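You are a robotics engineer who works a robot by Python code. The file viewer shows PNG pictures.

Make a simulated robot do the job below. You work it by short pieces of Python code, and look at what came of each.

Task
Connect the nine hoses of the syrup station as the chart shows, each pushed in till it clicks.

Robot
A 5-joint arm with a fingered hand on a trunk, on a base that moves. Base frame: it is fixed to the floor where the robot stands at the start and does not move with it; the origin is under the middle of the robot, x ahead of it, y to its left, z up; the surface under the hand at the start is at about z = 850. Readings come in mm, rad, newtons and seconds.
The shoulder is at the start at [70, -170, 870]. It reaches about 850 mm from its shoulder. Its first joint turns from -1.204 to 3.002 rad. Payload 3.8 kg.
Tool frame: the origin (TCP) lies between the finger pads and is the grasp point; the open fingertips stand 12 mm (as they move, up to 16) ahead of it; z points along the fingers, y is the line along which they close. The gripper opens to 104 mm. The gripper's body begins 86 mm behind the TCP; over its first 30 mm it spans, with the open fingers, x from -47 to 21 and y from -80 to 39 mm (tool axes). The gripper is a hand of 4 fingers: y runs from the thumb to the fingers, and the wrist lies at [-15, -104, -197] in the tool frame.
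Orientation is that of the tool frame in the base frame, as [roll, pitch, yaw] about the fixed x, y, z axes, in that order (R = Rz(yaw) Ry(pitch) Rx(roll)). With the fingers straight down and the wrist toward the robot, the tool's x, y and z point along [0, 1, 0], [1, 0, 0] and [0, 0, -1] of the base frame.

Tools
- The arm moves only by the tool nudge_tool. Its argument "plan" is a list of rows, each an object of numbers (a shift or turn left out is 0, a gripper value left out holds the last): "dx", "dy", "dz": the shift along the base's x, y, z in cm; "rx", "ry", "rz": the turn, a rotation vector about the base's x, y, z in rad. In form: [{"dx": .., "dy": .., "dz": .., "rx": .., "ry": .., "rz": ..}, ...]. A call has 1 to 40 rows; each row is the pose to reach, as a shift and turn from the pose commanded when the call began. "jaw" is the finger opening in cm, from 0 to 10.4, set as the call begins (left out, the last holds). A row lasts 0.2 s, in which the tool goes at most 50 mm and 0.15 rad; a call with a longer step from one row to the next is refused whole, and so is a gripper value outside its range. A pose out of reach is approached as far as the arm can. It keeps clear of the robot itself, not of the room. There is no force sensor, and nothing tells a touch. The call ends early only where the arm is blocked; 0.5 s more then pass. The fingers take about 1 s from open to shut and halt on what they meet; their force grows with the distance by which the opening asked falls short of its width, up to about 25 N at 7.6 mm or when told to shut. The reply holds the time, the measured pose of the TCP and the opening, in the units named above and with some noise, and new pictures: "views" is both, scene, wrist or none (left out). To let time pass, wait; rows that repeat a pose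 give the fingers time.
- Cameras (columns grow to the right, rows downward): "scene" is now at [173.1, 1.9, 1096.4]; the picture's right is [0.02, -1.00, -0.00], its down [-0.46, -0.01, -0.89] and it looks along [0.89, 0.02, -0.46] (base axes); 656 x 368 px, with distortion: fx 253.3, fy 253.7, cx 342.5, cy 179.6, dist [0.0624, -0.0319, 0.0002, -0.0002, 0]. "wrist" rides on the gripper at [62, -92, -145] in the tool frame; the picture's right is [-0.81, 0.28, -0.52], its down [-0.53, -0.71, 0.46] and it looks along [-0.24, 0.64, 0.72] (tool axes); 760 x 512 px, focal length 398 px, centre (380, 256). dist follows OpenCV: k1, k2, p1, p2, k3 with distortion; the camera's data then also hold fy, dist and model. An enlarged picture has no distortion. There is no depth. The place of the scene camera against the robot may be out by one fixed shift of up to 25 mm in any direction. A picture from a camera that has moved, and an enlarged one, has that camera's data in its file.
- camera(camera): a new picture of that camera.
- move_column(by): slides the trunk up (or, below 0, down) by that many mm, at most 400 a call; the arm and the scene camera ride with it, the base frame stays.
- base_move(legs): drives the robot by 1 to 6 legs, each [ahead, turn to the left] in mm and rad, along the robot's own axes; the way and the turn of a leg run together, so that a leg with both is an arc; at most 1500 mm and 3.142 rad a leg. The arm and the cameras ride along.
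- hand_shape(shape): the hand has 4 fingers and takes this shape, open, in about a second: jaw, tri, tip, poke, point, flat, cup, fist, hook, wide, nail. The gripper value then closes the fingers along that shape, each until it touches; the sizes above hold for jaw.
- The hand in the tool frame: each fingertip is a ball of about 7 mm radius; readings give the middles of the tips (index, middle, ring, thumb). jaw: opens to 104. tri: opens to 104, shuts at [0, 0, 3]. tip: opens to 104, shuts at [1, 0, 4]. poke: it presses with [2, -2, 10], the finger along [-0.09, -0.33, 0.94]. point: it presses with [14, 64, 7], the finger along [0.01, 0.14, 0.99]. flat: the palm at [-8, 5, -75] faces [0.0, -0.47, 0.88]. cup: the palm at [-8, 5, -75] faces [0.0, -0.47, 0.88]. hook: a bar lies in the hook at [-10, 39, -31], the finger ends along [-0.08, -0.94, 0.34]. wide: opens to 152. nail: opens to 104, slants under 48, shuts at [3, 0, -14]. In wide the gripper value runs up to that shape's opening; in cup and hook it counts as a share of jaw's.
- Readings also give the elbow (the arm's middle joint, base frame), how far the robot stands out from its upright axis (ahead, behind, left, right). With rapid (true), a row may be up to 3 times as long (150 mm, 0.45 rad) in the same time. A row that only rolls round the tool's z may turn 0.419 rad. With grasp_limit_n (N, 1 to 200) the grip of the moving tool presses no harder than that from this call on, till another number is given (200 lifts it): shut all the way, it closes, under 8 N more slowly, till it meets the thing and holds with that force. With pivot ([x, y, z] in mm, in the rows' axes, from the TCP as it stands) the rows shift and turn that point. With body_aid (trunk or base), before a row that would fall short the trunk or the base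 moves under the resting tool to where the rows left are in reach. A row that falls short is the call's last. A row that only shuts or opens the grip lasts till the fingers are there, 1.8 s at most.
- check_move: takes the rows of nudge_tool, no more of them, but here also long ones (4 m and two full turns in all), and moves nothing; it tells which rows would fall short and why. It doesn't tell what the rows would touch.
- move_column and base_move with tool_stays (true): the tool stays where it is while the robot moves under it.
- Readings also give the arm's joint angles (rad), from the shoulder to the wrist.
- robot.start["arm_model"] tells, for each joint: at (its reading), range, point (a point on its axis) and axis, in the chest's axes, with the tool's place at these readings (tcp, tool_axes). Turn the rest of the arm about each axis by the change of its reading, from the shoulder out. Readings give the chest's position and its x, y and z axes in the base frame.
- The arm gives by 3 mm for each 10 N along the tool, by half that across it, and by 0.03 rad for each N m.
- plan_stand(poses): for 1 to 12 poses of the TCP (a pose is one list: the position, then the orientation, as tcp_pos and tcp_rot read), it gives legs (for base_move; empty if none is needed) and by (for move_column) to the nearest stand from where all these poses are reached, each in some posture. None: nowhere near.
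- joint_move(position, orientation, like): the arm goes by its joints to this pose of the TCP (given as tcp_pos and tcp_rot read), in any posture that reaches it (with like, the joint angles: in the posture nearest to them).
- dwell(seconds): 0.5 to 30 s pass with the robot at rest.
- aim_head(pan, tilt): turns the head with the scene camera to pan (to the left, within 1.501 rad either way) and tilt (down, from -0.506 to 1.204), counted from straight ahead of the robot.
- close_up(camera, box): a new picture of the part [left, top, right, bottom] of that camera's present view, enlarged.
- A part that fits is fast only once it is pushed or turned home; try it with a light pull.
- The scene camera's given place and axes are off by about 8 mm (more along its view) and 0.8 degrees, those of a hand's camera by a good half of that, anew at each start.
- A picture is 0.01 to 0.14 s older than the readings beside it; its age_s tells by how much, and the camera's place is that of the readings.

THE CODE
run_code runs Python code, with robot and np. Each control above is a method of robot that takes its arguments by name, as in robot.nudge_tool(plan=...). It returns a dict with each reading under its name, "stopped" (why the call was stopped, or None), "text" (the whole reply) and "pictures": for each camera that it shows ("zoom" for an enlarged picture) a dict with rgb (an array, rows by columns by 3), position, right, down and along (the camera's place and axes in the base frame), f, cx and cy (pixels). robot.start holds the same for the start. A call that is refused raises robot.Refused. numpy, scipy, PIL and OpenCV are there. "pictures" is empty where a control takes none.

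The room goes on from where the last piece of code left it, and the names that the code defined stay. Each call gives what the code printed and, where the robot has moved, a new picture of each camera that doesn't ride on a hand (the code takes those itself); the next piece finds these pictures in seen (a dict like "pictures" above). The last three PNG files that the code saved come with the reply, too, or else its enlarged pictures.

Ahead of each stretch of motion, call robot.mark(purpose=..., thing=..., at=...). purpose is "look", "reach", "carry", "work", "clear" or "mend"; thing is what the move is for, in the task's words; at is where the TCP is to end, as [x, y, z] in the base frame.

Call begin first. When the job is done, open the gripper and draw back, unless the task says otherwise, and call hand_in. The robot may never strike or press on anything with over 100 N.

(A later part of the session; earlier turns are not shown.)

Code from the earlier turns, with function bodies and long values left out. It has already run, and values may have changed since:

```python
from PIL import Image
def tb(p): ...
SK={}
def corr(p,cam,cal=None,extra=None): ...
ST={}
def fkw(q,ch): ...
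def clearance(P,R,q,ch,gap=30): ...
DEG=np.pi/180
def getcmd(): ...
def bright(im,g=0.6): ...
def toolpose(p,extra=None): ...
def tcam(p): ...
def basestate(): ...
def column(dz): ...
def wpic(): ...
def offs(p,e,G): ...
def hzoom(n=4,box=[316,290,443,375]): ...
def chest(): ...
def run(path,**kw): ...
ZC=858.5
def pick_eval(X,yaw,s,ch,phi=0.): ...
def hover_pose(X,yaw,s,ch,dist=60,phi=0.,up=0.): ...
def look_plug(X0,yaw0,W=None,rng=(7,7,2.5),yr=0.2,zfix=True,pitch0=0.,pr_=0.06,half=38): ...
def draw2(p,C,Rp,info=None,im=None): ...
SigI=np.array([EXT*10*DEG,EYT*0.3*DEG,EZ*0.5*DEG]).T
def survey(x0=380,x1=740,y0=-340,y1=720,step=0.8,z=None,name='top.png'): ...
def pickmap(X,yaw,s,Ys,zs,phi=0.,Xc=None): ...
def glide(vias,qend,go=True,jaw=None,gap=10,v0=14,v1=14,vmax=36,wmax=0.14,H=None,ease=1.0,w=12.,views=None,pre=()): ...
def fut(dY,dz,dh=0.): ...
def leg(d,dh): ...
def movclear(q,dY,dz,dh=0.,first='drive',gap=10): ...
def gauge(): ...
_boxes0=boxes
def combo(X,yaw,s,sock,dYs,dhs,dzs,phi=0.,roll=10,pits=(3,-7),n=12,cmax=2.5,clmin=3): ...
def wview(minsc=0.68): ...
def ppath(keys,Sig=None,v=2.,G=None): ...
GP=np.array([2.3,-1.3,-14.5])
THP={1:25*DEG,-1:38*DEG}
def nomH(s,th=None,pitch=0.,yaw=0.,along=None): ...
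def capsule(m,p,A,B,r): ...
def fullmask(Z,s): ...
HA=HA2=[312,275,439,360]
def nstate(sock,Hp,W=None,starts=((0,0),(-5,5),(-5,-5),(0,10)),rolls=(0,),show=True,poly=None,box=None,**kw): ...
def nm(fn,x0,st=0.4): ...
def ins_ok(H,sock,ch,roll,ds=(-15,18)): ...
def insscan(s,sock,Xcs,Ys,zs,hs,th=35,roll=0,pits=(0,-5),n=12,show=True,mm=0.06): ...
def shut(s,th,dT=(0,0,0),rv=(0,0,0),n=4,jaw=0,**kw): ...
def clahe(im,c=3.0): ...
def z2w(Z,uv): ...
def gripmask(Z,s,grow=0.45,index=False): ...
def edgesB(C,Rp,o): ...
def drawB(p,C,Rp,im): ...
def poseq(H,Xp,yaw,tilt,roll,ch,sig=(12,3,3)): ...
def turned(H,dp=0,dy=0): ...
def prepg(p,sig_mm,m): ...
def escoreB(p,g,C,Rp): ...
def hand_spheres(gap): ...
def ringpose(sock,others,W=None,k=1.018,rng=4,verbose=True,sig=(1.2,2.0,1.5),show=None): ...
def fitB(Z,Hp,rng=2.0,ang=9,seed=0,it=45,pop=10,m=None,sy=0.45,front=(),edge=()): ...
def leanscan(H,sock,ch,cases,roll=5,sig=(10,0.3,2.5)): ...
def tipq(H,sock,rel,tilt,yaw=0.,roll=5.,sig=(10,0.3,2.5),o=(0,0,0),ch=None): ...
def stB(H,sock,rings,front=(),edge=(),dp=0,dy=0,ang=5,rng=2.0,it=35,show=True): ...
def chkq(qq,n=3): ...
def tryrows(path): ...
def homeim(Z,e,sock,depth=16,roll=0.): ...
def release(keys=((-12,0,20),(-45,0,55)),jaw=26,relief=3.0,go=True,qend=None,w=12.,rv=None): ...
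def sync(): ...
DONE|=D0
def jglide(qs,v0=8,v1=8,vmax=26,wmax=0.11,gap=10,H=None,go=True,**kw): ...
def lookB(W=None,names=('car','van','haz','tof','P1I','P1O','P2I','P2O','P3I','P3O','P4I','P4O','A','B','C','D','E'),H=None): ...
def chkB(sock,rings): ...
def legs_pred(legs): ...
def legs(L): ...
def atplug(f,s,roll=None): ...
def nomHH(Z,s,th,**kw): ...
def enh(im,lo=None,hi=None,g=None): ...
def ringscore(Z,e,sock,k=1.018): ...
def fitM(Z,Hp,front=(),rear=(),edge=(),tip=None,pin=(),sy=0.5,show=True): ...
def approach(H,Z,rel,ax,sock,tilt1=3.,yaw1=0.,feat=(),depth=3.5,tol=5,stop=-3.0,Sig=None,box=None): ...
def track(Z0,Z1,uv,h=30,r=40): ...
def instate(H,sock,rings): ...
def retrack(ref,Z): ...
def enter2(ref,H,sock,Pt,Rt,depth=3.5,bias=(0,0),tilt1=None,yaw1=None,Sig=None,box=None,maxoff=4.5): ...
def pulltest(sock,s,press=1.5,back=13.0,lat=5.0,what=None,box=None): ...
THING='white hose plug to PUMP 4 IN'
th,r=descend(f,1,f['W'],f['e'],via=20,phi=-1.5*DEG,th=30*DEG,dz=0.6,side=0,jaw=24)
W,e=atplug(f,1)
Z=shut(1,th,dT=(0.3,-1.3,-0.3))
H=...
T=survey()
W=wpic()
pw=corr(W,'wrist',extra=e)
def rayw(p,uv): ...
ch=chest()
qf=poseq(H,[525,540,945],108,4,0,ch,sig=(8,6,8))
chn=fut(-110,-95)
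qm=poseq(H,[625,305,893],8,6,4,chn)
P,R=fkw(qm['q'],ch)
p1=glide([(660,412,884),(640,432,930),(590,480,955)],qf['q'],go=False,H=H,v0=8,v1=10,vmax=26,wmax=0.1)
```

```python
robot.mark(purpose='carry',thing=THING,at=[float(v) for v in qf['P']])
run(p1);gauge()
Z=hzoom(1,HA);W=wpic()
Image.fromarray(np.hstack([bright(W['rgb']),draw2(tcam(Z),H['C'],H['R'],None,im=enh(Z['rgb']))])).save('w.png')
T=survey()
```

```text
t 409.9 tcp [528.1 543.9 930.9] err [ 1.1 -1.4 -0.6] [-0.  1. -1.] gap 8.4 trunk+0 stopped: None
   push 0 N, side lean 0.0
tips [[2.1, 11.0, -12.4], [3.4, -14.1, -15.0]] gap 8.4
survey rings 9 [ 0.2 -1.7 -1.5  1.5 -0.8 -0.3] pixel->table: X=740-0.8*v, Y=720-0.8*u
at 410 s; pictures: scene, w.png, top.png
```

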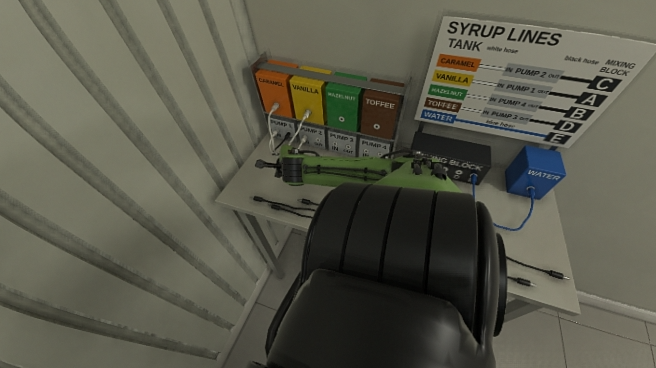

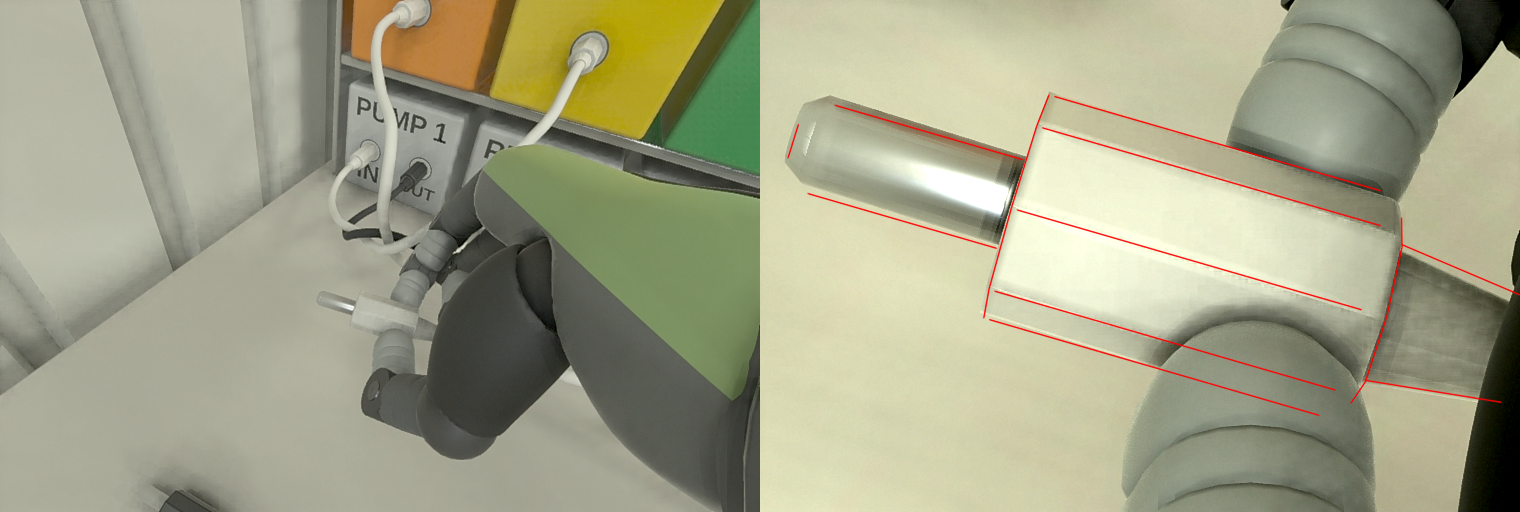

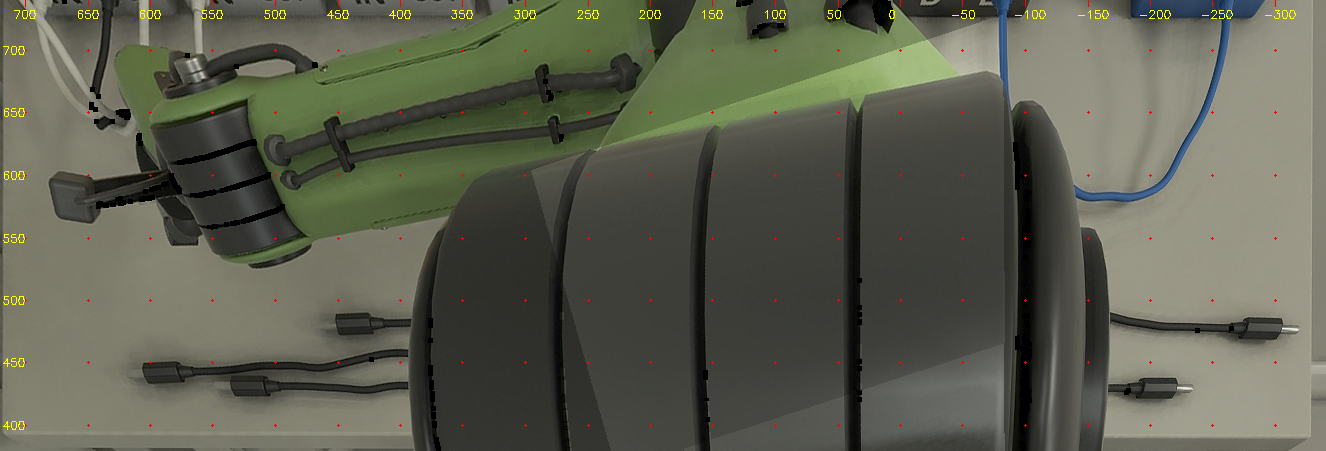

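```python
ch=chest();chn=fut(-110,-95)
qm=poseq(H,[632,312,898],20,6,4,chn)
print(movclear(qm['q'],-110,-95))
p2=glide([(545,490,967),(588,447,988)],qm['q'],go=False,H=H,v0=10,v1=10,vmax=26,wmax=0.11)
print(tryrows(p2))
```

```text
[632, 312, 898] roll -6 tilt 6 yaw 20 [ 0.21  0.83  1.19 -1.92  2.61] m 0.09 (42.2, 'thDist', 'table')
(42.3, 'thDist', 'table')
rows 15 min clear (66.5, 'thIP', 'bootvan') min margin 0.09
   [526. 535. 947.] [-0.25  0.88  1.62 -0.94  1.95] [-0.25  0.96  0.08] [0.98 0.18 0.12]
   [534. 511. 958.] [-0.25  0.9   1.69 -1.18  2.07] [-0.05  1.    0.05] [ 0.99 -0.02  0.11]
   [544. 492. 966.] [-0.21  0.88  1.7  -1.39  2.17] [0.16 0.99 0.04] [ 0.97 -0.22  0.11]
   [556. 475. 974.] [-0.15  0.87  1.68 -1.57  2.25] [0.37 0.93 0.03] [ 0.9  -0.42  0.11]
   [571. 461. 982.] [-0.07  0.85  1.62 -1.72  2.33] [0.55 0.83 0.03] [ 0.79 -0.6   0.12]
   [587. 448. 988.] [ 0.02  0.84  1.52 -1.83  2.41] [0.71 0.7  0.04] [ 0.65 -0.75  0.13]
   [606. 435. 991.] [ 0.11  0.83  1.38 -1.91  2.5 ] [0.84 0.53 0.06] [ 0.47 -0.87  0.13]
   [629. 423. 993.] [ 0.2   0.83  1.21 -1.92  2.59] [0.93 0.36 0.1 ] [ 0.29 -0.95  0.11]
every row is in reach
at 410 s; pictures: scene
```

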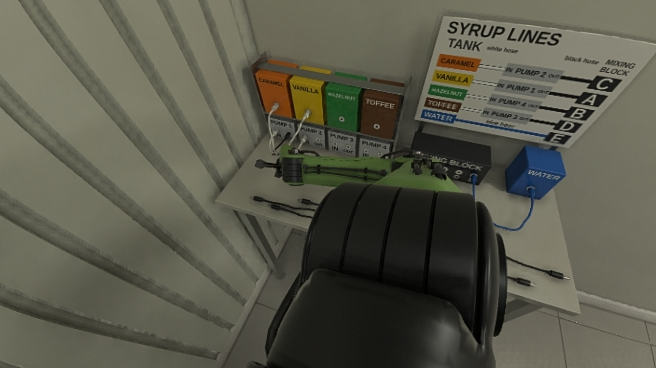

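```python
P,R=fkw(qm['q'],chn)
robot.mark(purpose='carry',thing=THING,at=[float(v) for v in P])
run(p2);gauge()
if ST['gap']>6.5:
    leg(-110,0);column(-95);sync();gauge()
Z=hzoom(1,HA);W=wpic()
Image.fromarray(np.hstack([bright(W['rgb']),draw2(tcam(Z),H['C'],H['R'],None,im=enh(Z['rgb']))])).save('w.png')
T=survey()
```

```text
t 413.7 tcp [638.  420.4 980.3] err [ 0.7 -0.3  0.8] [-4.  1. -6.] gap 8.4 trunk+0 stopped: None
   push 1 N, side lean -0.1
tips [[2.1, 11.0, -12.4], [3.4, -14.1, -15.0]] gap 8.4
t 415.8 base [-17.14  -15.452   0.005] tcp [637.  312.  979.4] tcp-cmd (array([-0.8,  1.4, -1. ]), array([-2.,  1., -1.])) gap 8.4 None
t 418.0 chest z 1287.9 tcp [637.4 311.1 885.2] tcp-cmd (array([ 0.4, -0.3,  0.8]), array([-1.,  0., -2.])) None
cmd drift [ 0.2 -0.9  0.4]
tips [[2.1, 11.0, -12.4], [3.4, -14.1, -15.0]] gap 8.4
survey rings 11 [-0.6 -1.2 -0.8  2.7 -0.4 -0.4] pixel->table: X=740-0.8*v, Y=720-0.8*u
at 419 s; pictures: scene, w.png, top.png
```

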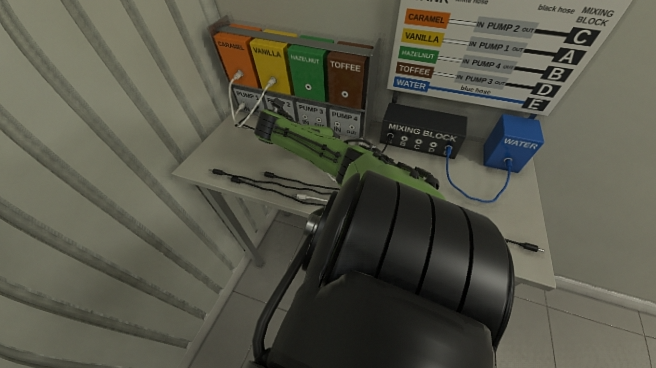

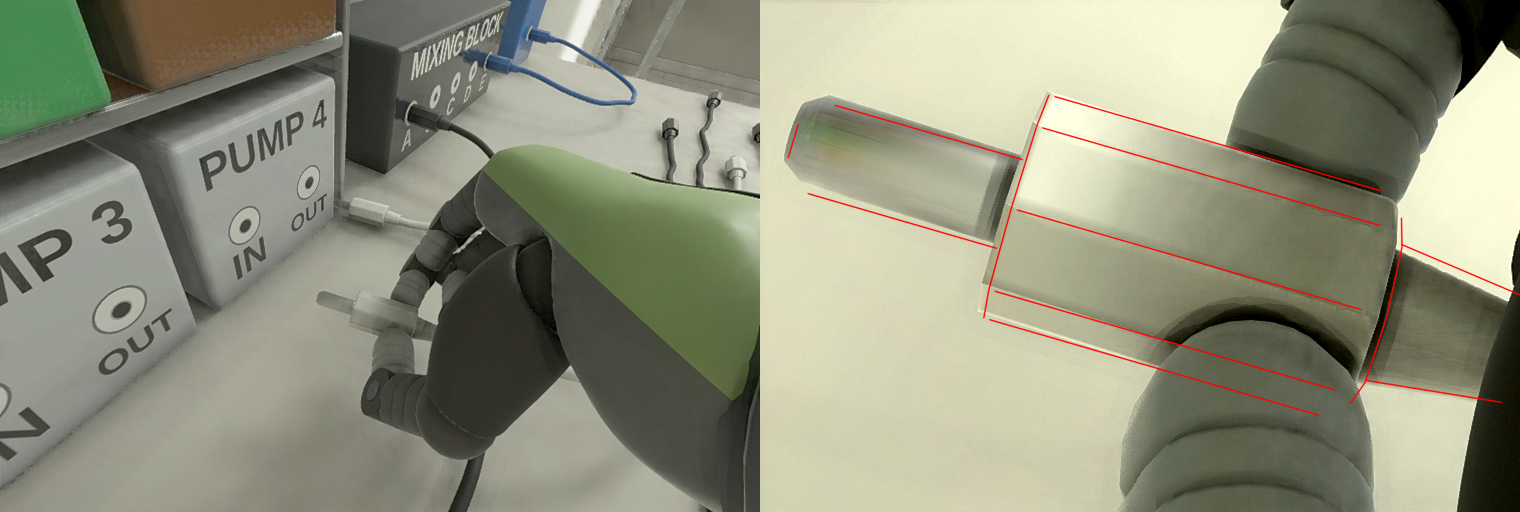

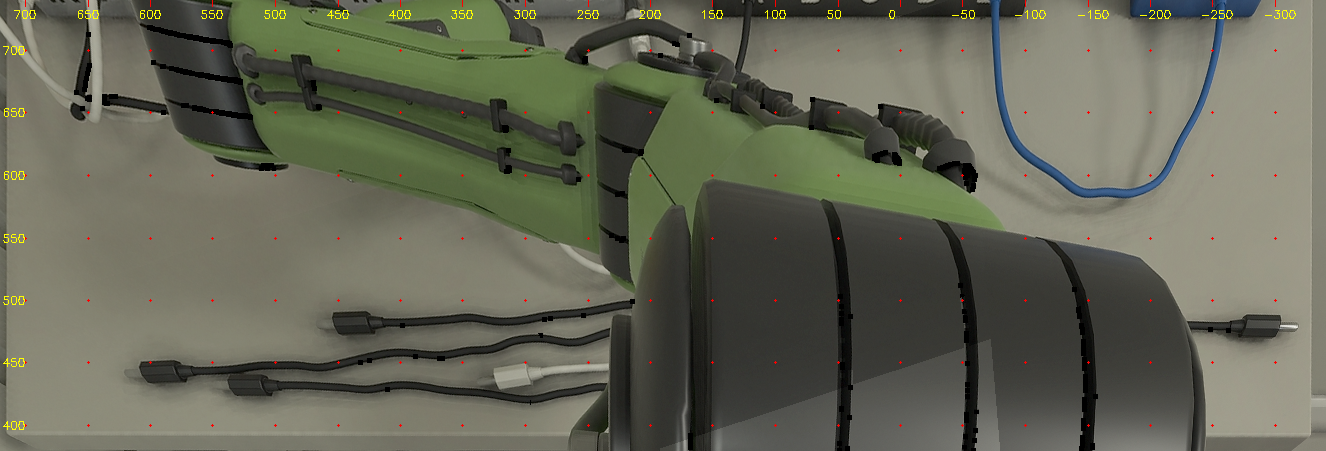

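```python
W,e=wview(0.62);pw=corr(W,'wrist',extra=e)
for uv in [(333,203),(352,207),(385,215),(430,228)]:
    o,d=rayw(pw,uv);print(uv,tb(o+d*(ZC-o[2])/d[2]).round(0))
print({k:(np.round(v[0]),np.round(v[1])) for k,v in _boxes0().items()})
Z2=hzoom(2,[300,150,450,251]);Z=hzoom(1,HA)
Image.fromarray(np.hstack([enh(Z2['rgb']),enh(Z['rgb'])])).save('w.png')
```

```text
W129  P3O:0.77(1.4,-0.6) P4I:0.80(1.0,-0.6) P4O:0.78(1.0,-0.4) B:0.80(1.2,-0.2) C:0.85(1.4,-0.2) D:0.85(1.6,-0.2)
W129 rings 6 extra [-0.8 -1.2 -1.7  0.3 -1.3 -0.2] cost 1.9
(333, 203) [736. 215. 858.]
(352, 207) [722. 211. 858.]
(385, 215) [698. 204. 858.]
(430, 228) [666. 197. 858.]
{'table': (array([ 392., -335.,  760.]), array([860., 715., 850.])), 'rack': (array([729., 200., 850.]), array([ 860.,  705., 1150.])), 'mix': (array([ 730., -108.,  850.]), array([830., 152., 950.])), 'water': (array([ 730., -285.,  850.]), array([ 830., -190.,  986.])), 'chart': (array([ 815., -300.,  850.]), array([ 900.,  200., 1330.])), 'wall': (array([  860, -3000,     0]), array([1000, 1000, 3000])), 'left': (array([-2000,   752,     0]), array([1000,  900, 3000]))}
at 419 s; pictures: w.png
```

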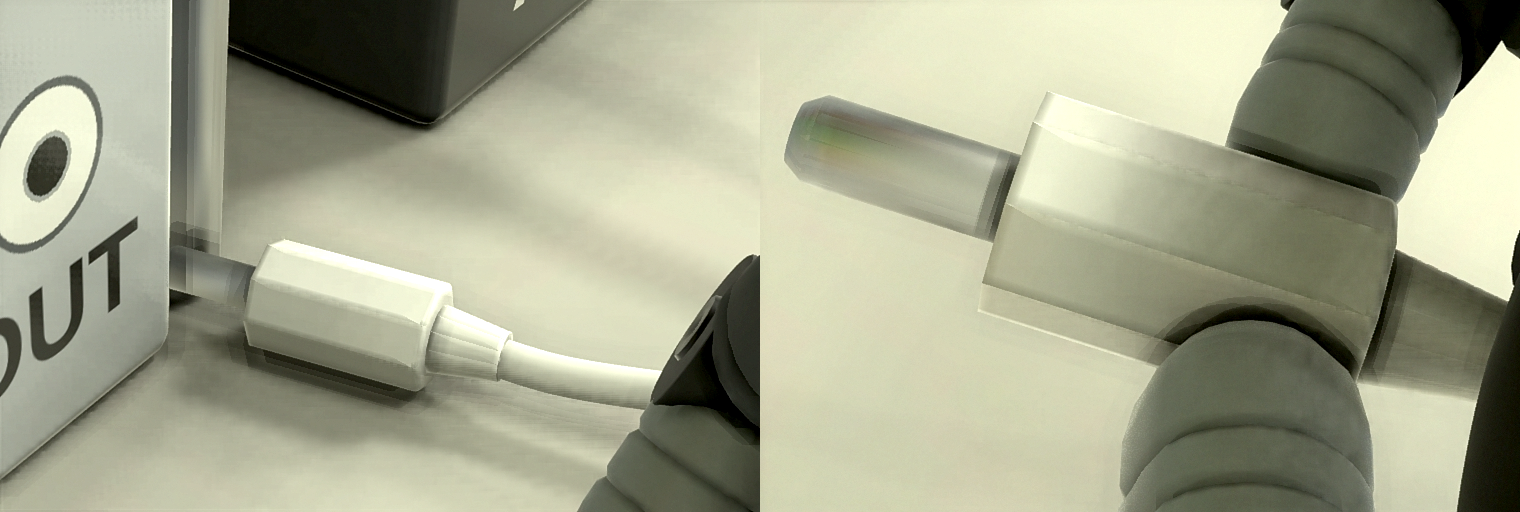

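```python
H=fitM(Z,H,front=[(288,92),(273,121),(248,205),(222,284),(218,311)],edge=[(400,123),(460,140),(300,340),(370,363)],pin=[(100,105),(220,142),(70,187),(200,229)])
o,_=offs(W,e,GP);print('off',tb(o).round(1))
q=tipq(H,'P4I',(-7,0,0.5),5,roll=3,o=tb(o))
p3=glide([(660,304,897)],q['q'],go=False,H=H,v0=10,v1=5,vmax=22,wmax=0.1);print(tryrows(p3))
Image.fromarray(H['im']).save('w.png')
```

```text
cost [np.float64(14.8), np.float64(14.8), np.float64(14.8), np.float64(14.8)] tip sd [0.22 0.37 0.56]
in hand: along,side,up [6.38 1.16 1.83] pitch,yaw,roll [-9.7  1.9 10.4] merit 10.0 tip [35.6 -3.4 -1.9]
tips rel. plug (along, side, up): index [ -6.4 -13.3  -2.7] thumb [-5.4 11.8  0.1]
off [ 0.7 -1.5  0.7]
tip (-7, 0, 0.5) roll 1 tilt 5.0 yaw -0.1 theta 27 [ 0.56  0.85  0.62 -1.72  2.67] m 0.28 (28.8, 'cam', 'rack')
rows 5 min clear (28.8, 'cam', 'rack') min margin 0.11
   [637. 310. 898.] [ 0.24  0.84  1.15 -1.92  2.61] [0.95 0.28 0.11] [ 0.24 -0.97  0.11]
   [665. 303. 896.] [ 0.42  0.84  0.85 -1.85  2.65] [0.99 0.1  0.1 ] [ 0.06 -1.    0.06]
   [685. 302. 892.] [ 0.54  0.85  0.64 -1.74  2.67] [1.   0.01 0.09] [-0.03 -1.   -0.01]
every row is in reach
at 419 s; pictures: scene, w.png
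```

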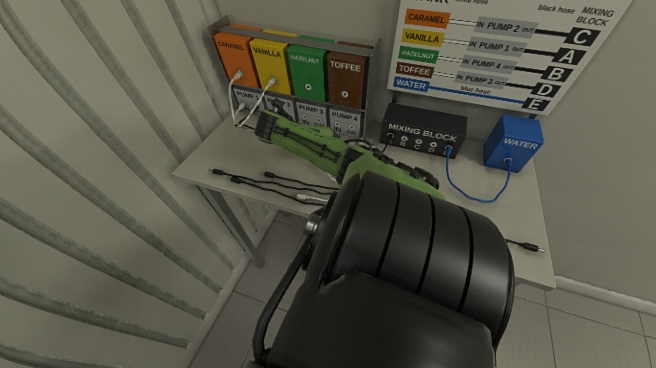

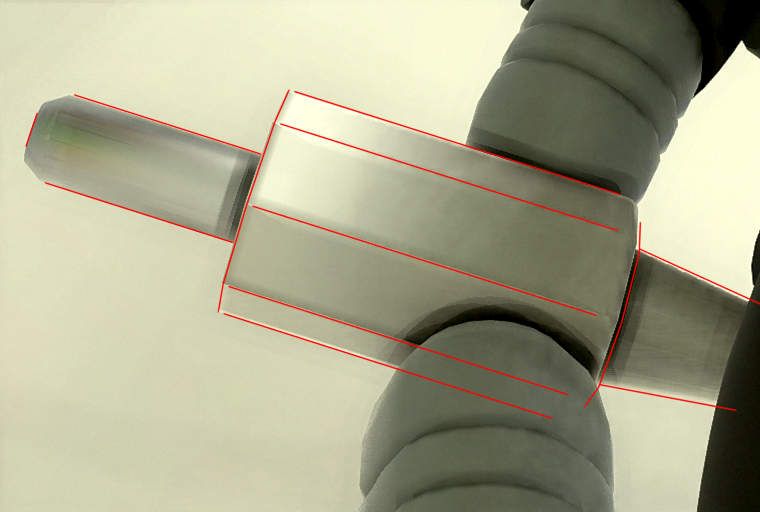

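```python
robot.mark(purpose='carry',thing=THING,at=[float(v) for v in q['P']])
run(p3);gauge()
HA2=[290,272,427,364]
s=nstate('P4I',H,starts=((0,0),(-4,0),(4,0)),rolls=(0,))
Z=hzoom(1,HA);Image.fromarray(enh(Z['rgb'])).save('z.png')
```

```text
t 420.2 tcp [691.7 299.8 878. ] err [ 0.6 -0.6  0.1] [ 2. -0.  0.] gap 9.0 trunk+0 stopped: None
   push 0 N, side lean 0.0
tips [[3.6, 11.1, -14.2], [3.4, -14.1, -15.0]] gap 9.0
merits [np.float64(11.2), np.float64(11.1), np.float64(11.1)]
in hand: along,side,up [6.66 0.38 1.53] pitch,yaw,roll [-9.4  2.6  9.8] merit 11.2 tip [35.6 -3.  -1.4]
tips rel. plug (along, side, up): index [ -6.1 -12.5  -0.1] thumb [-5.4 12.7  0.4]
tip rel socket [-6.8 -0.6 -0.7] yaw 0.6 tilt 4.8 tool-cmd [ 0.5 -1.7 -0.2] rings ['P4I', 'P4O', 'P3O'] extra [ 0.1 -0.  -1.1  0.5 -0.3 -0.1]
at 420 s; pictures: scene, w.png, z.png
```

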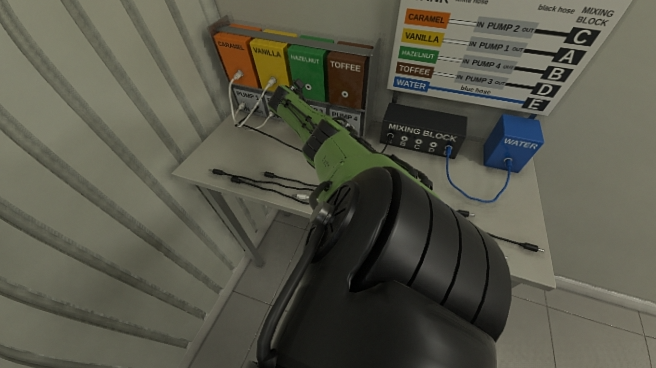

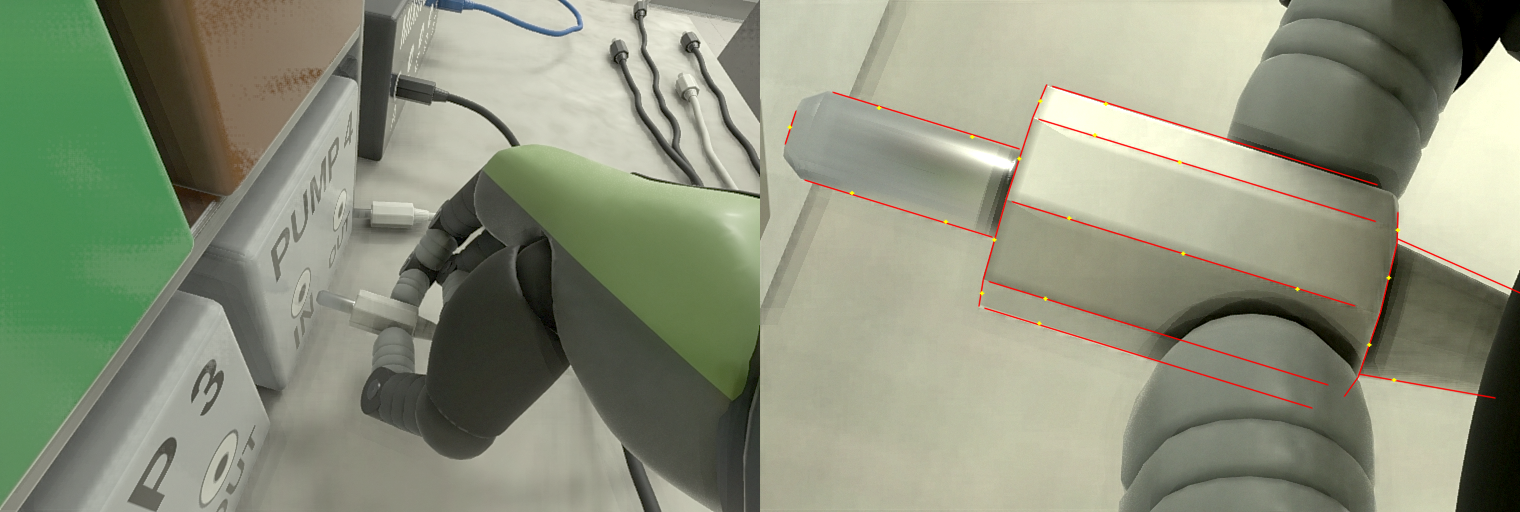

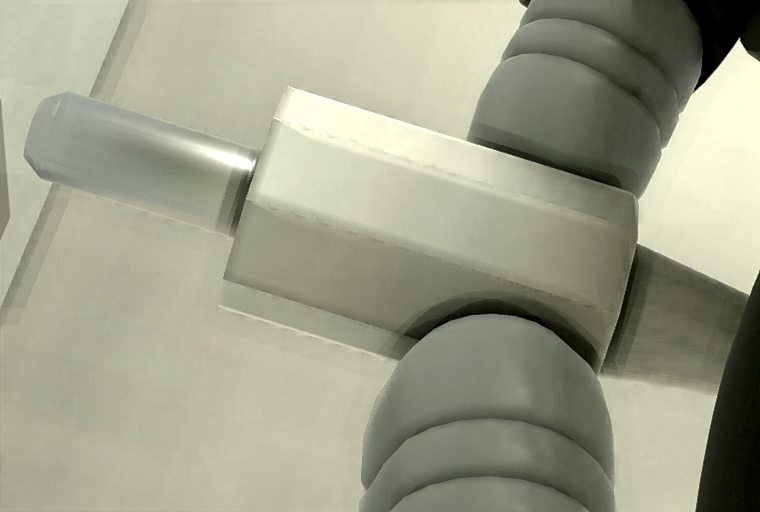

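```python
H=s['H'];W2,e2,scs=ringpose('P4I',['P3O','P4O'])
Pt,Rt=toolpose(W2,e2);print(tb(Pt+Rt@H['tip']-SK['P4I']).round(1))
Pt=(Pt+s['P'])/2;Rt=s['R']
ref=dict(Z=Z,front=[(288,86),(273,119),(247,202),(223,279),(219,305)],edge=[(400,119),(460,137),(300,332),(370,352)],pin=[(100,101),(220,137),(70,187),(200,225)])
H,ok=enter2(ref,H,'P4I',Pt,Rt,tilt1=4,Sig=SigI)
Z,W,e=instate(H,'P4I',['P3O','P4O'])
```

```text
ring offset [-0.3   0.01 -0.67] {'P4I': 0.34, 'P3O': 0.33, 'P4O': 0.3}
[-7.  -0.4  0.1]
tip [-6.9 -0.5 -0.3] axis [0.6 4.8]
rows 5 u [0.17 0.   0.01] q [ 0.61  0.86  0.54 -1.66  2.65] (16.3, 'cam', 'rack')
t 421.9 tcp [700.3 301.7 878.8] err [-0.9  0.3  0.2] [1. 3. 3.] gap 9.0 trunk+0 stopped: None
   push 0 N, side lean 0.0
tips [[3.6, 11.1, -14.2], [3.4, -14.1, -15.0]] gap 9.0
lean [-0.    0.05]
ring offset [0.04 2.15 0.5 ] {'P3O': 0.26, 'P4O': 0.15}
tip [ 3.  -0.1  0.6] axis [0.7 3.8] GP [-32.7  -0.6  -2.2] tool-cmd [-0.1 -1.8  0.9] theta 26
at 422 s; pictures: scene, w.png
```

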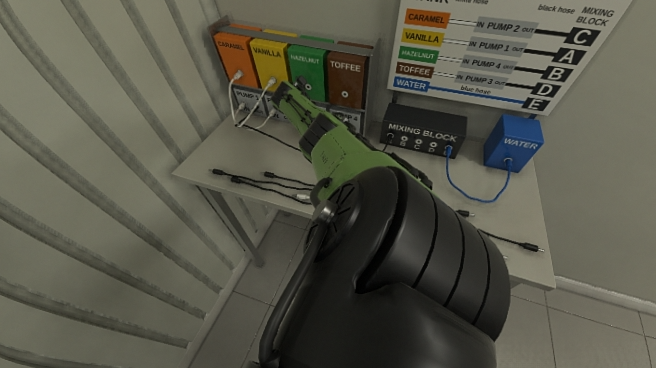

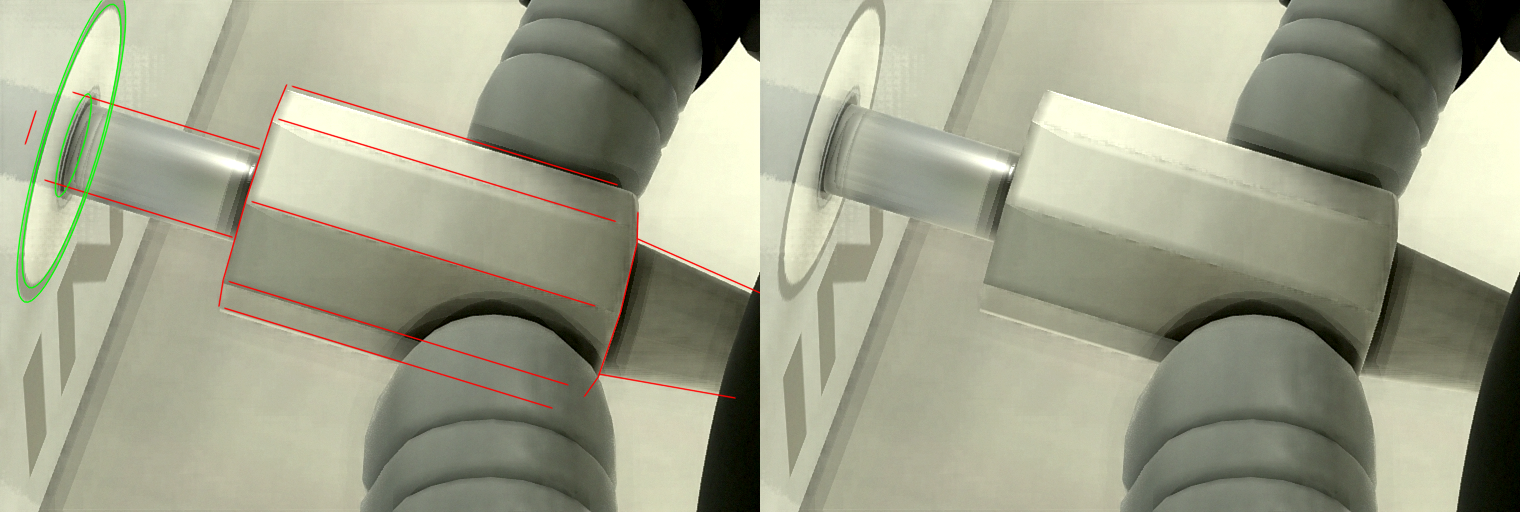

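```python
pp=ppath([((1.5,0.2,1.8),(0,-1,0),2.5),((10,-0.5,2.0),(0,-3,0),3),((17.5,-1.2,2.0),(0,-4,0),2.5)],Sig=SigI)
run(pp);gauge()
def chkA(sock,rings):
    Z=hzoom(1,HA);W,e,scs=ringpose(None,rings);Pt,Rt=toolpose(W,e);print('GP',tb(Pt+Rt@GP-SK[sock]).round(1),'tool-cmd',tb(Pt-getcmd()[0]).round(1))
    Image.fromarray(np.hstack([bright(W['rgb']),enh(Z['rgb'])])).save('w.png');return W,e
W,e=chkA('P4I',['P3O','P4O'])
```

```text
rows 10 u [0.27 0.   0.01] q [ 0.59  0.88  0.54 -1.59  2.69] (8.2, 'thDist', 'rack')
t 424.3 tcp [716.1 301.6 882.4] err [-3.6  0.8  1.5] [-1.  1. -2.] gap 9.1 trunk+0 stopped: None
   push 14 N, side lean 0.1
tips [[3.6, 11.1, -14.2], [-0.3, -13.1, -15.8]] gap 9.1
ring offset [-0.15  1.57 -1.18] {'P3O': 0.21, 'P4O': 0.17}
GP [-19.5  -1.   -0.4] tool-cmd [-4.4 -1.1  0.7]
at 424 s; pictures: scene, w.png
```

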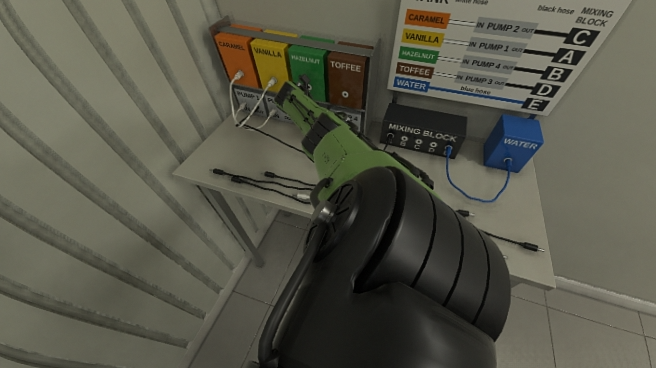

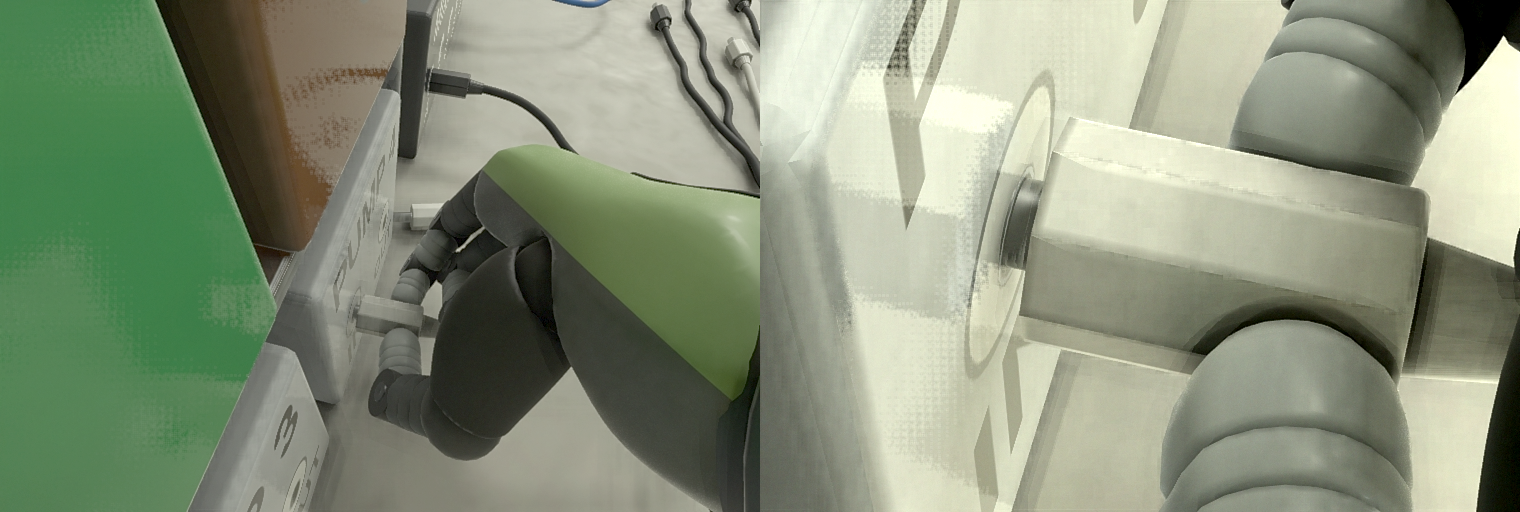

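```python
run(ppath([((3.5,0,0),(0,-1,0),2.0)],Sig=SigI));gauge()
W,e=chkA('P4I',['P3O','P4O'])
```

```text
rows 2 u [0.08 0.   0.  ] q [ 0.59  0.88  0.53 -1.56  2.71] (4.9, 'thDist', 'rack')
t 424.9 tcp [717.7 303.5 881.1] err [-5.7  2.4  0.1] [-5.  4. -5.] gap 9.1 trunk+0 stopped: None
   push 20 N, side lean 0.0
tips [[3.6, 11.1, -14.2], [-0.3, -13.1, -15.8]] gap 9.1
ring offset [-0.36  0.56 -1.93] {'P3O': 0.2, 'P4O': -0.01}
GP [-17.1  -0.9   0.3] tool-cmd [-5.5 -1.   1.4]
at 425 s; pictures: scene, w.png
```

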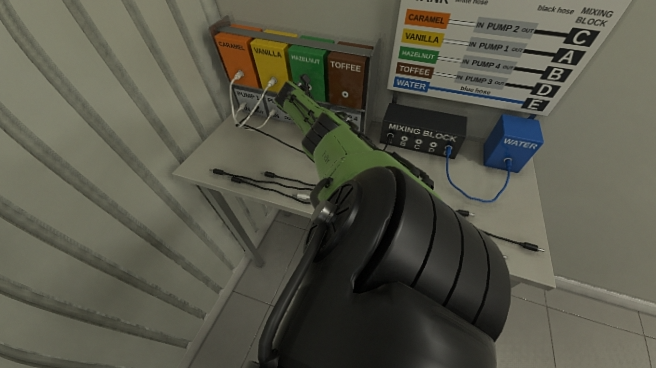

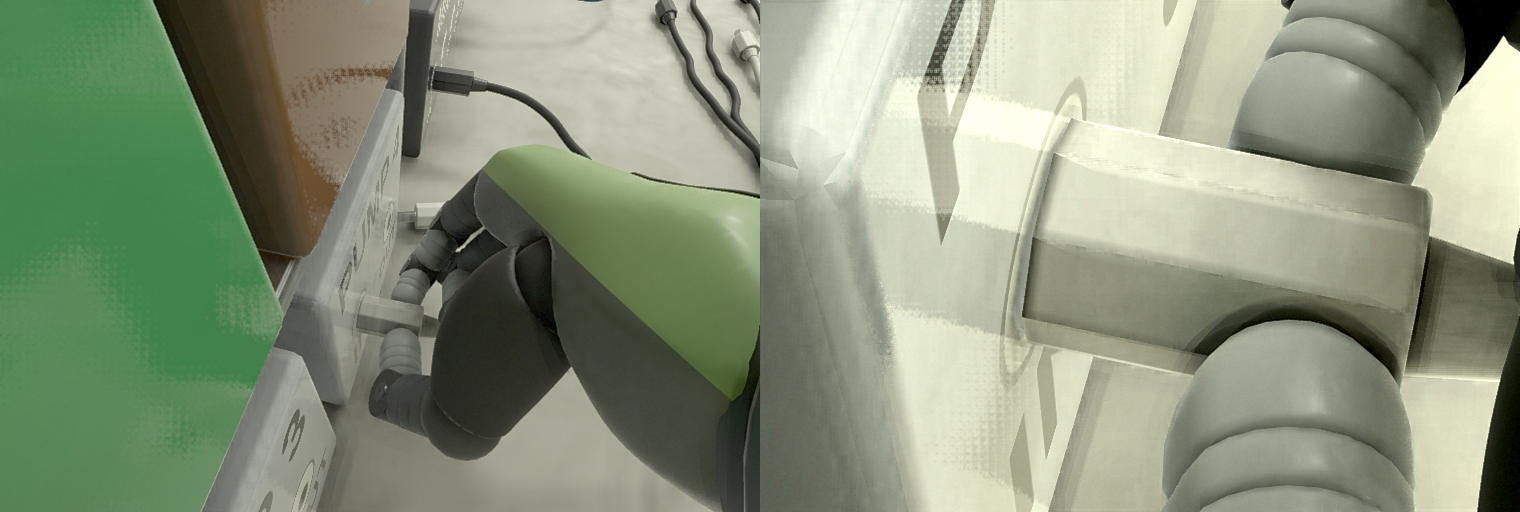

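```python
pulltest('P4I',1,press=1.0,back=13.0,lat=0.6)
```

```text
rows 1 u [-0.  0. -0.] q [ 0.59  0.88  0.53 -1.57  2.71] (3.9, 'thDist', 'rack')
t 425.3 tcp [718.  303.5 881.1] err [-6.4  2.5  0.1] [-3.  4. -5.] gap 9.4 trunk+0 stopped: None
   push 20 N, side lean 0.0
rows 4 u [-0.21 -0.   -0.01] q [ 0.54  0.87  0.61 -1.64  2.72] (7.1, 'thDist', 'rack')
t 426.4 tcp [714.4 300.8 880.7] err [ 3.  -0.3 -0.3] [5. 3. 1.] gap 7.8 trunk+0 stopped: None
   push -11 N, side lean 0.6
tips [[2.9, 9.9, -14.2], [2.2, -14.1, -15.0]] gap 7.8
at 426 s; pictures: scene, z.png
```

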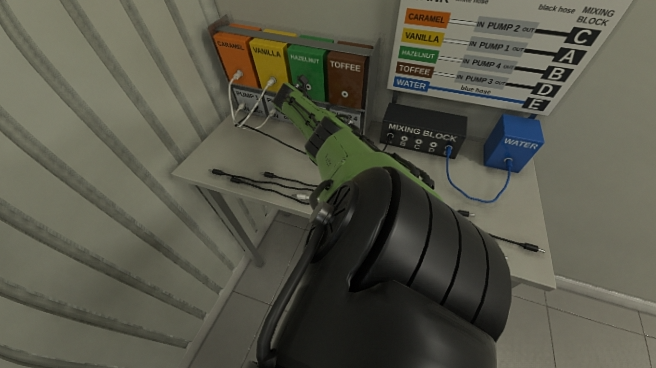

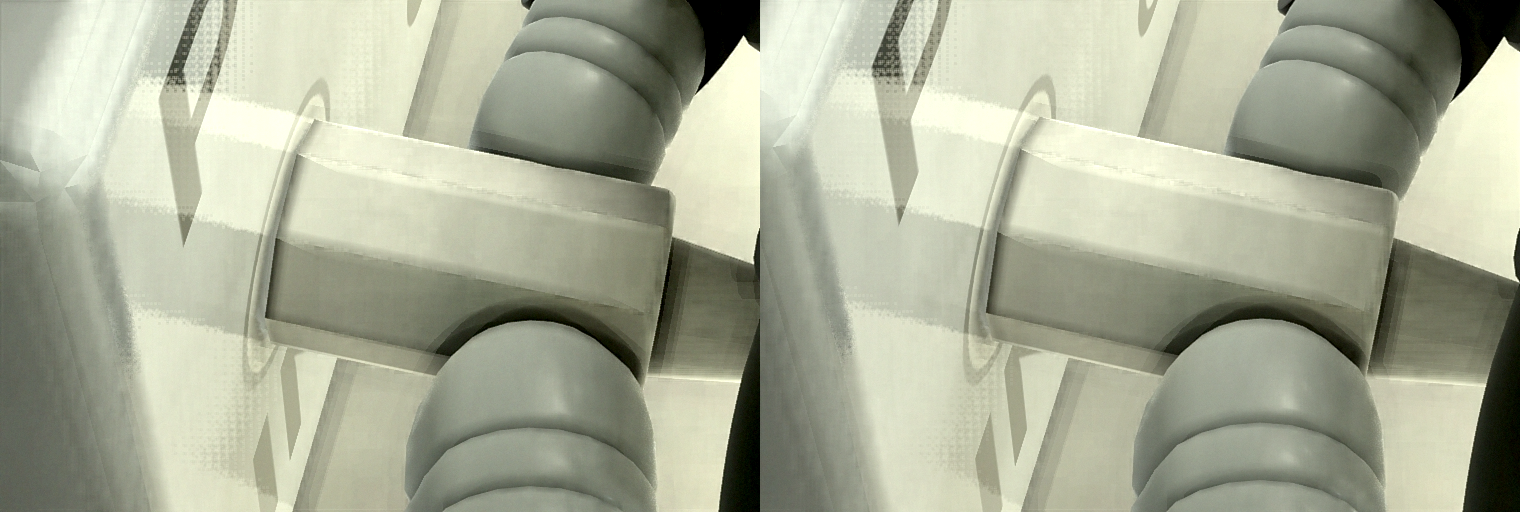

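```python
DONE.add('P4I')
T=survey()
print(basestate(),chest()[0][2])
pickmap([478,437],90*DEG,1,range(-90,121,30),range(1260,1441,30),phi=-1.5*DEG)
o=combo([478,437],90*DEG,1,'P3O',range(0,121,20),(0,-5,5),(-30,-15,0,15,30),phi=-1.5,roll=5,pits=(-4,-10),cmax=6,n=10)
```

```text
survey rings 5 [-0.7 -2.2 -0.2  0.4 -0.2  0.5] pixel->table: X=740-0.8*v, Y=720-0.8*u
(np.float64(-16.683614593592168), np.float64(-15.128020494845932), np.float64(0.004328572815805565)) 1288.5
       -90  -60  -30    0   30   60   90  120
 1260  4.1  0.3  0.7  3.2  5.1    .    .    .
 1290    .  4.6  0.9  0.0  0.3  0.5    .    .
 1320    .    .  7.1  3.2  1.4  0.8  0.9    .
 1350    .    .    .    .  8.5  6.6  6.1  6.9
 1380    .    .    .    .    .    .    .    .
 1410    .    .    .    .    .    .    .    .
 1440    .    .    .    .    .    .    .    .
at 426 s; pictures: top.png
```

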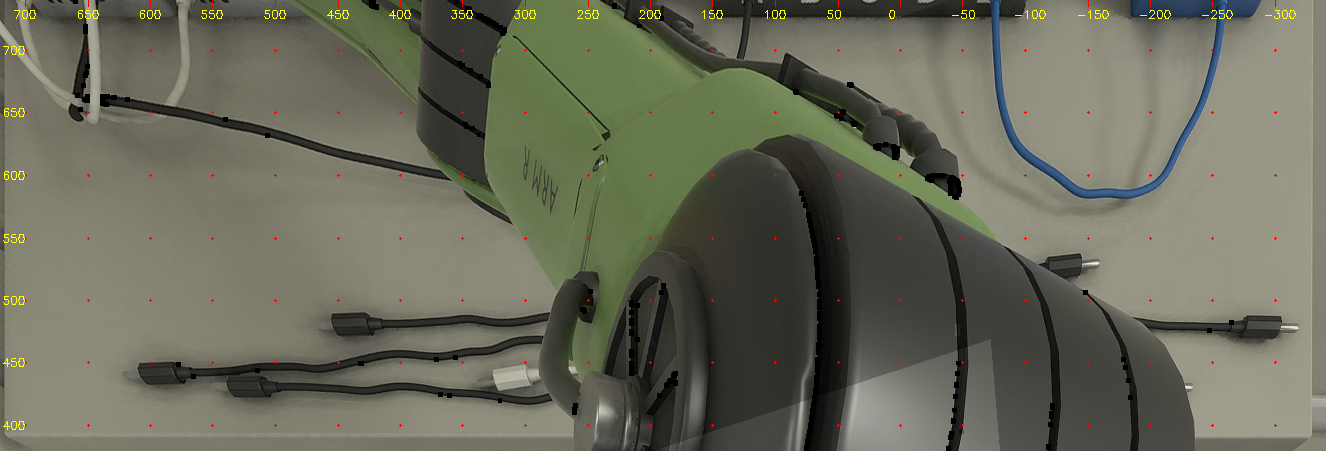

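```python
Hw=H
for dY in (45,60,75):
    print(dY,pick_eval([481,437],89*DEG,1,fut(dY,0),-1.5*DEG))
    print('   ',leanscan(H,'P3O',fut(dY,0),[(-10,6),(3,4),(16,8)],roll=5))
q=tipq(H,'P3O',(16,0,0),8,roll=3,ch=fut(65,0))
# next: white plug 3 -> P3I
for dY in (45,65,85,105,120):
    print(dY,pick_eval([439,308],92*DEG,1,fut(dY,0),-1.5*DEG))
    print('   ',leanscan(H,'P3I',fut(dY,0),[(-10,6),(3,4),(16,8)],roll=5))
pickmap([439,308],92*DEG,1,range(-150,121,30),range(1260,1471,30),phi=-1.5*DEG)
```

```text
45 {'cost': np.float64(0.5335547211268529), 'th': np.float64(26.6), 'dev': array([-1.6, -0.5, -0.2]), 'q': array([-0.32,  0.86,  1.85, -1.27,  2.14]), 'cl': (4.2, 'thDist', 'table')}
    r  5 y-0.0 q3 0.62 m 0.29 cl 24 | r  7 y 0.1 q3 0.49 m 0.34 cl 16 | none
60 {'cost': np.float64(0.7419403371311358), 'th': np.float64(27.1), 'dev': array([-2.1, -0.5, -0.2]), 'q': array([-0.39,  0.9 ,  1.88, -1.26,  2.21]), 'cl': (4.1, 'thDist', 'table')}
    r  2 y-0.1 q3 0.65 m 0.27 cl 26 | r  4 y-0.0 q3 0.52 m 0.35 cl 16 | r  6 y 0.0 q3 0.55 m 0.30 cl 13
75 {'cost': np.float64(0.8736108646726299), 'th': np.float64(27.3), 'dev': array([-2.3, -0.5, -0.1]), 'q': array([-0.46,  0.94,  1.92, -1.25,  2.28]), 'cl': (4.2, 'thDist', 'table')}
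    r -1 y-0.1 q3 0.67 m 0.24 cl 28 | r  1 y-0.1 q3 0.55 m 0.32 cl 15 | r  3 y-0.0 q3 0.57 m 0.30 cl 12
tip (16, 0, 0) roll 6 tilt 8.0 yaw 0.1 theta 30 [ 0.59  0.87  0.54 -1.59  2.71] m 0.30 (12.5, 'thDist', 'rack')
45 None
    none | none | none
65 None
    none | none | none
85 None
    r  7 y 0.0 q3 0.60 m 0.29 cl 19 | none | none
105 None
    r  3 y-0.0 q3 0.64 m 0.29 cl 10 | r  5 y 0.0 q3 0.51 m 0.35 cl 11 | r  7 y 0.1 q3 0.53 m 0.30 cl 12
120 None
    r  1 y-0.1 q3 0.66 m 0.25 cl  5 | r  3 y-0.1 q3 0.54 m 0.33 cl  5 | r  5 y-0.0 q3 0.56 m 0.30 cl  8
      -150 -120  -90  -60  -30    0   30   60   90  120
 1260  1.0  0.0  0.3    .    .    .    .    .    .    .
 1290  7.7  3.6  1.7  1.1  1.4    .    .    .    .    .
 1320    .    .  9.8  7.9  7.6  8.7    .    .    .    .
 1350    .    .    .    .    .    .    .    .    .    .
 1380    .    .    .    .    .    .    .    .    .    .
 1410    .    .    .    .    .    .    .    .    .    .
 1440    .    .    .    .    .    .    .    .    .    .
 1470    .    .    .    .    .    .    .    .    .    .
at 426 s; pictures: none, as the robot has not moved
```

```python
chn=fut(62,0);THP0=dict(THP)
THP[1]=30*DEG
hv,fin=hover_pose([481,437],89*DEG,1,chn,dist=30,phi=-1.5*DEG,up=25)
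print(hv['q'].round(2),tb(hv['X']).round(0),fin['q'].round(2),(fin['u']*[3,1,1.5]).round(1))
pth=release(keys=((-12,0,20),(-55,8,65),(-150,40,85)),qend=hv['q'],go=False,jaw=24)
```

```text
[-0.67  1.24  2.06 -1.23  2.7 ] [480. 417. 910.] [-0.42  0.92  1.89 -1.22  2.26] [1.3 0.3 0.1]
rows 14 min clear (35.1, 'midKn', 'bootP4I') min margin 0.06
   [709. 302. 895.] [ 0.55  0.87  0.6  -1.62  2.72] theta 31 [-0.02 -1.   -0.08] (-5.2, 'ringKn', 'bootP4I')
   [706. 302. 901.] [ 0.53  0.87  0.64 -1.66  2.71] theta 31 [-0.02 -1.   -0.06] (0.7, 'ringKn', 'bootP4I')
   [695. 302. 917.] [ 0.47  0.88  0.78 -1.78  2.69] theta 31 [ 0.01 -1.   -0.01] (19.3, 'midKn', 'bootP4I')
   [684. 303. 933.] [ 0.39  0.9   0.94 -1.87  2.68] theta 33 [ 0.06 -1.    0.04] (35.1, 'midKn', 'bootP4I')
   [672. 306. 946.] [ 0.3   0.91  1.1  -1.94  2.67] theta 35 [ 0.13 -0.99  0.07] (49.3, 'idxDIP', 'rack')
   [664. 308. 954.] [ 0.19  0.93  1.26 -1.95  2.68] theta 38 [ 0.22 -0.97  0.1 ] (55.4, 'idxDIP', 'rack')
   [651. 311. 961.] [ 0.08  0.96  1.41 -1.95  2.69] theta 39 [ 0.33 -0.94  0.12] (65.1, 'idxDIP', 'rack')
   [630. 317. 968.] [-0.02  0.98  1.57 -1.95  2.69] theta 39 [ 0.44 -0.88  0.14] (77.4, 'idxDIP', 'bootP4I')
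   [611. 325. 973.] [-0.11  1.01  1.71 -1.92  2.69] theta 38 [ 0.56 -0.82  0.15] (88.5, 'idxDIP', 'bootP4I')
   [592. 332. 976.] [-0.21  1.05  1.82 -1.87  2.71] theta 36 [ 0.66 -0.73  0.16] (99.4, 'idxDIP', 'bootP4I')
   [573. 338. 979.] [-0.3   1.09  1.92 -1.81  2.72] theta 33 [ 0.75 -0.63  0.17] (111.7, 'idxDIP', 'bootP4I')
   [553. 343. 979.] [-0.39  1.14  2.01 -1.75  2.73] theta 28 [ 0.83 -0.52  0.18] (118.5, 'thIP', 'table')
   [533. 347. 971.] [-0.48  1.19  2.06 -1.66  2.74] theta 23 [ 0.9  -0.4   0.18] (111.4, 'thIP', 'table')
   [515. 351. 956.] [-0.55  1.22  2.09 -1.55  2.74] theta 17 [ 0.95 -0.28  0.15] (97.7, 'thDist', 'table')
   [498. 353. 936.] [-0.62  1.24  2.09 -1.41  2.73] theta 10 [ 0.98 -0.15  0.11] (79.2, 'thDist', 'table')
   [484. 355. 916.] [-0.66  1.24  2.07 -1.26  2.71] theta 4 [ 1.   -0.04  0.05] (60.3, 'thDist', 'table')
   [480. 355. 910.] [-0.67  1.24  2.06 -1.23  2.7 ] theta 2 [ 1.   -0.02  0.04] (55.1, 'thDist', 'table')
every row is in reach
at 426 s; pictures: scene
```

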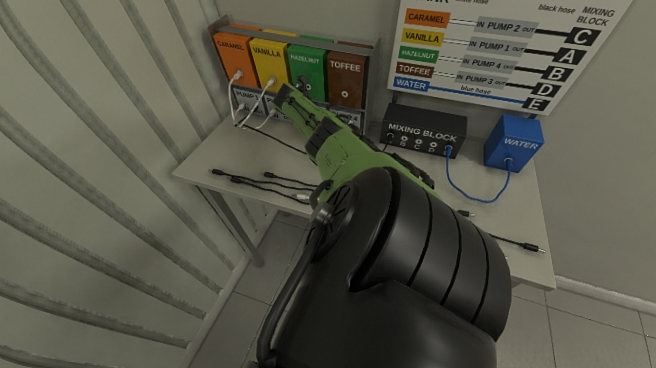

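```python
robot.mark(purpose='clear',thing=THING,at=[float(v) for v in pth[4]['P']])
run(pth[:5],jaw=24) if False else None
THING='black hose plug to PUMP 3 OUT'
robot.mark(purpose='reach',thing=THING,at=[float(v) for v in hv['P']])
run(pth,jaw=24)
leg(62,0);sync()
f=look_plug([481,437],89*DEG)
Image.fromarray(np.hstack([bright(f['W']['rgb']),f['im']])).save('w.png')
```

```text
t 430.3 tcp [482.  362.2 896.2] err [-0.2  1.2 -0.5] [-2. -2.  1.] gap 24.8 trunk+0 stopped: None
   push -0 N, side lean -0.1
t 431.9 base [-19.473  49.353   0.005] tcp [482.3 422.8 897.1] tcp-cmd (array([-0.1, -0.9, -0.2]), array([ 0., -1., -2.])) gap 24.8 None
cmd drift [-0.2 -0.1 -1.2]
W132  P2O:0.81(-0.8,0.6) P3I:0.82(-0.8,0.6) P3O:0.80(-0.8,0.4) P4O:0.79(-0.8,0.4)
W132 rings 4 extra [-0.3  0.6  0.1  0.   0.8 -0.2] cost 0.5
plug at [480.1 434.4 858.6] yaw 93.8 pitch 1.8 roll 20.6 score 1.07
at 432 s; pictures: scene, w.png
```

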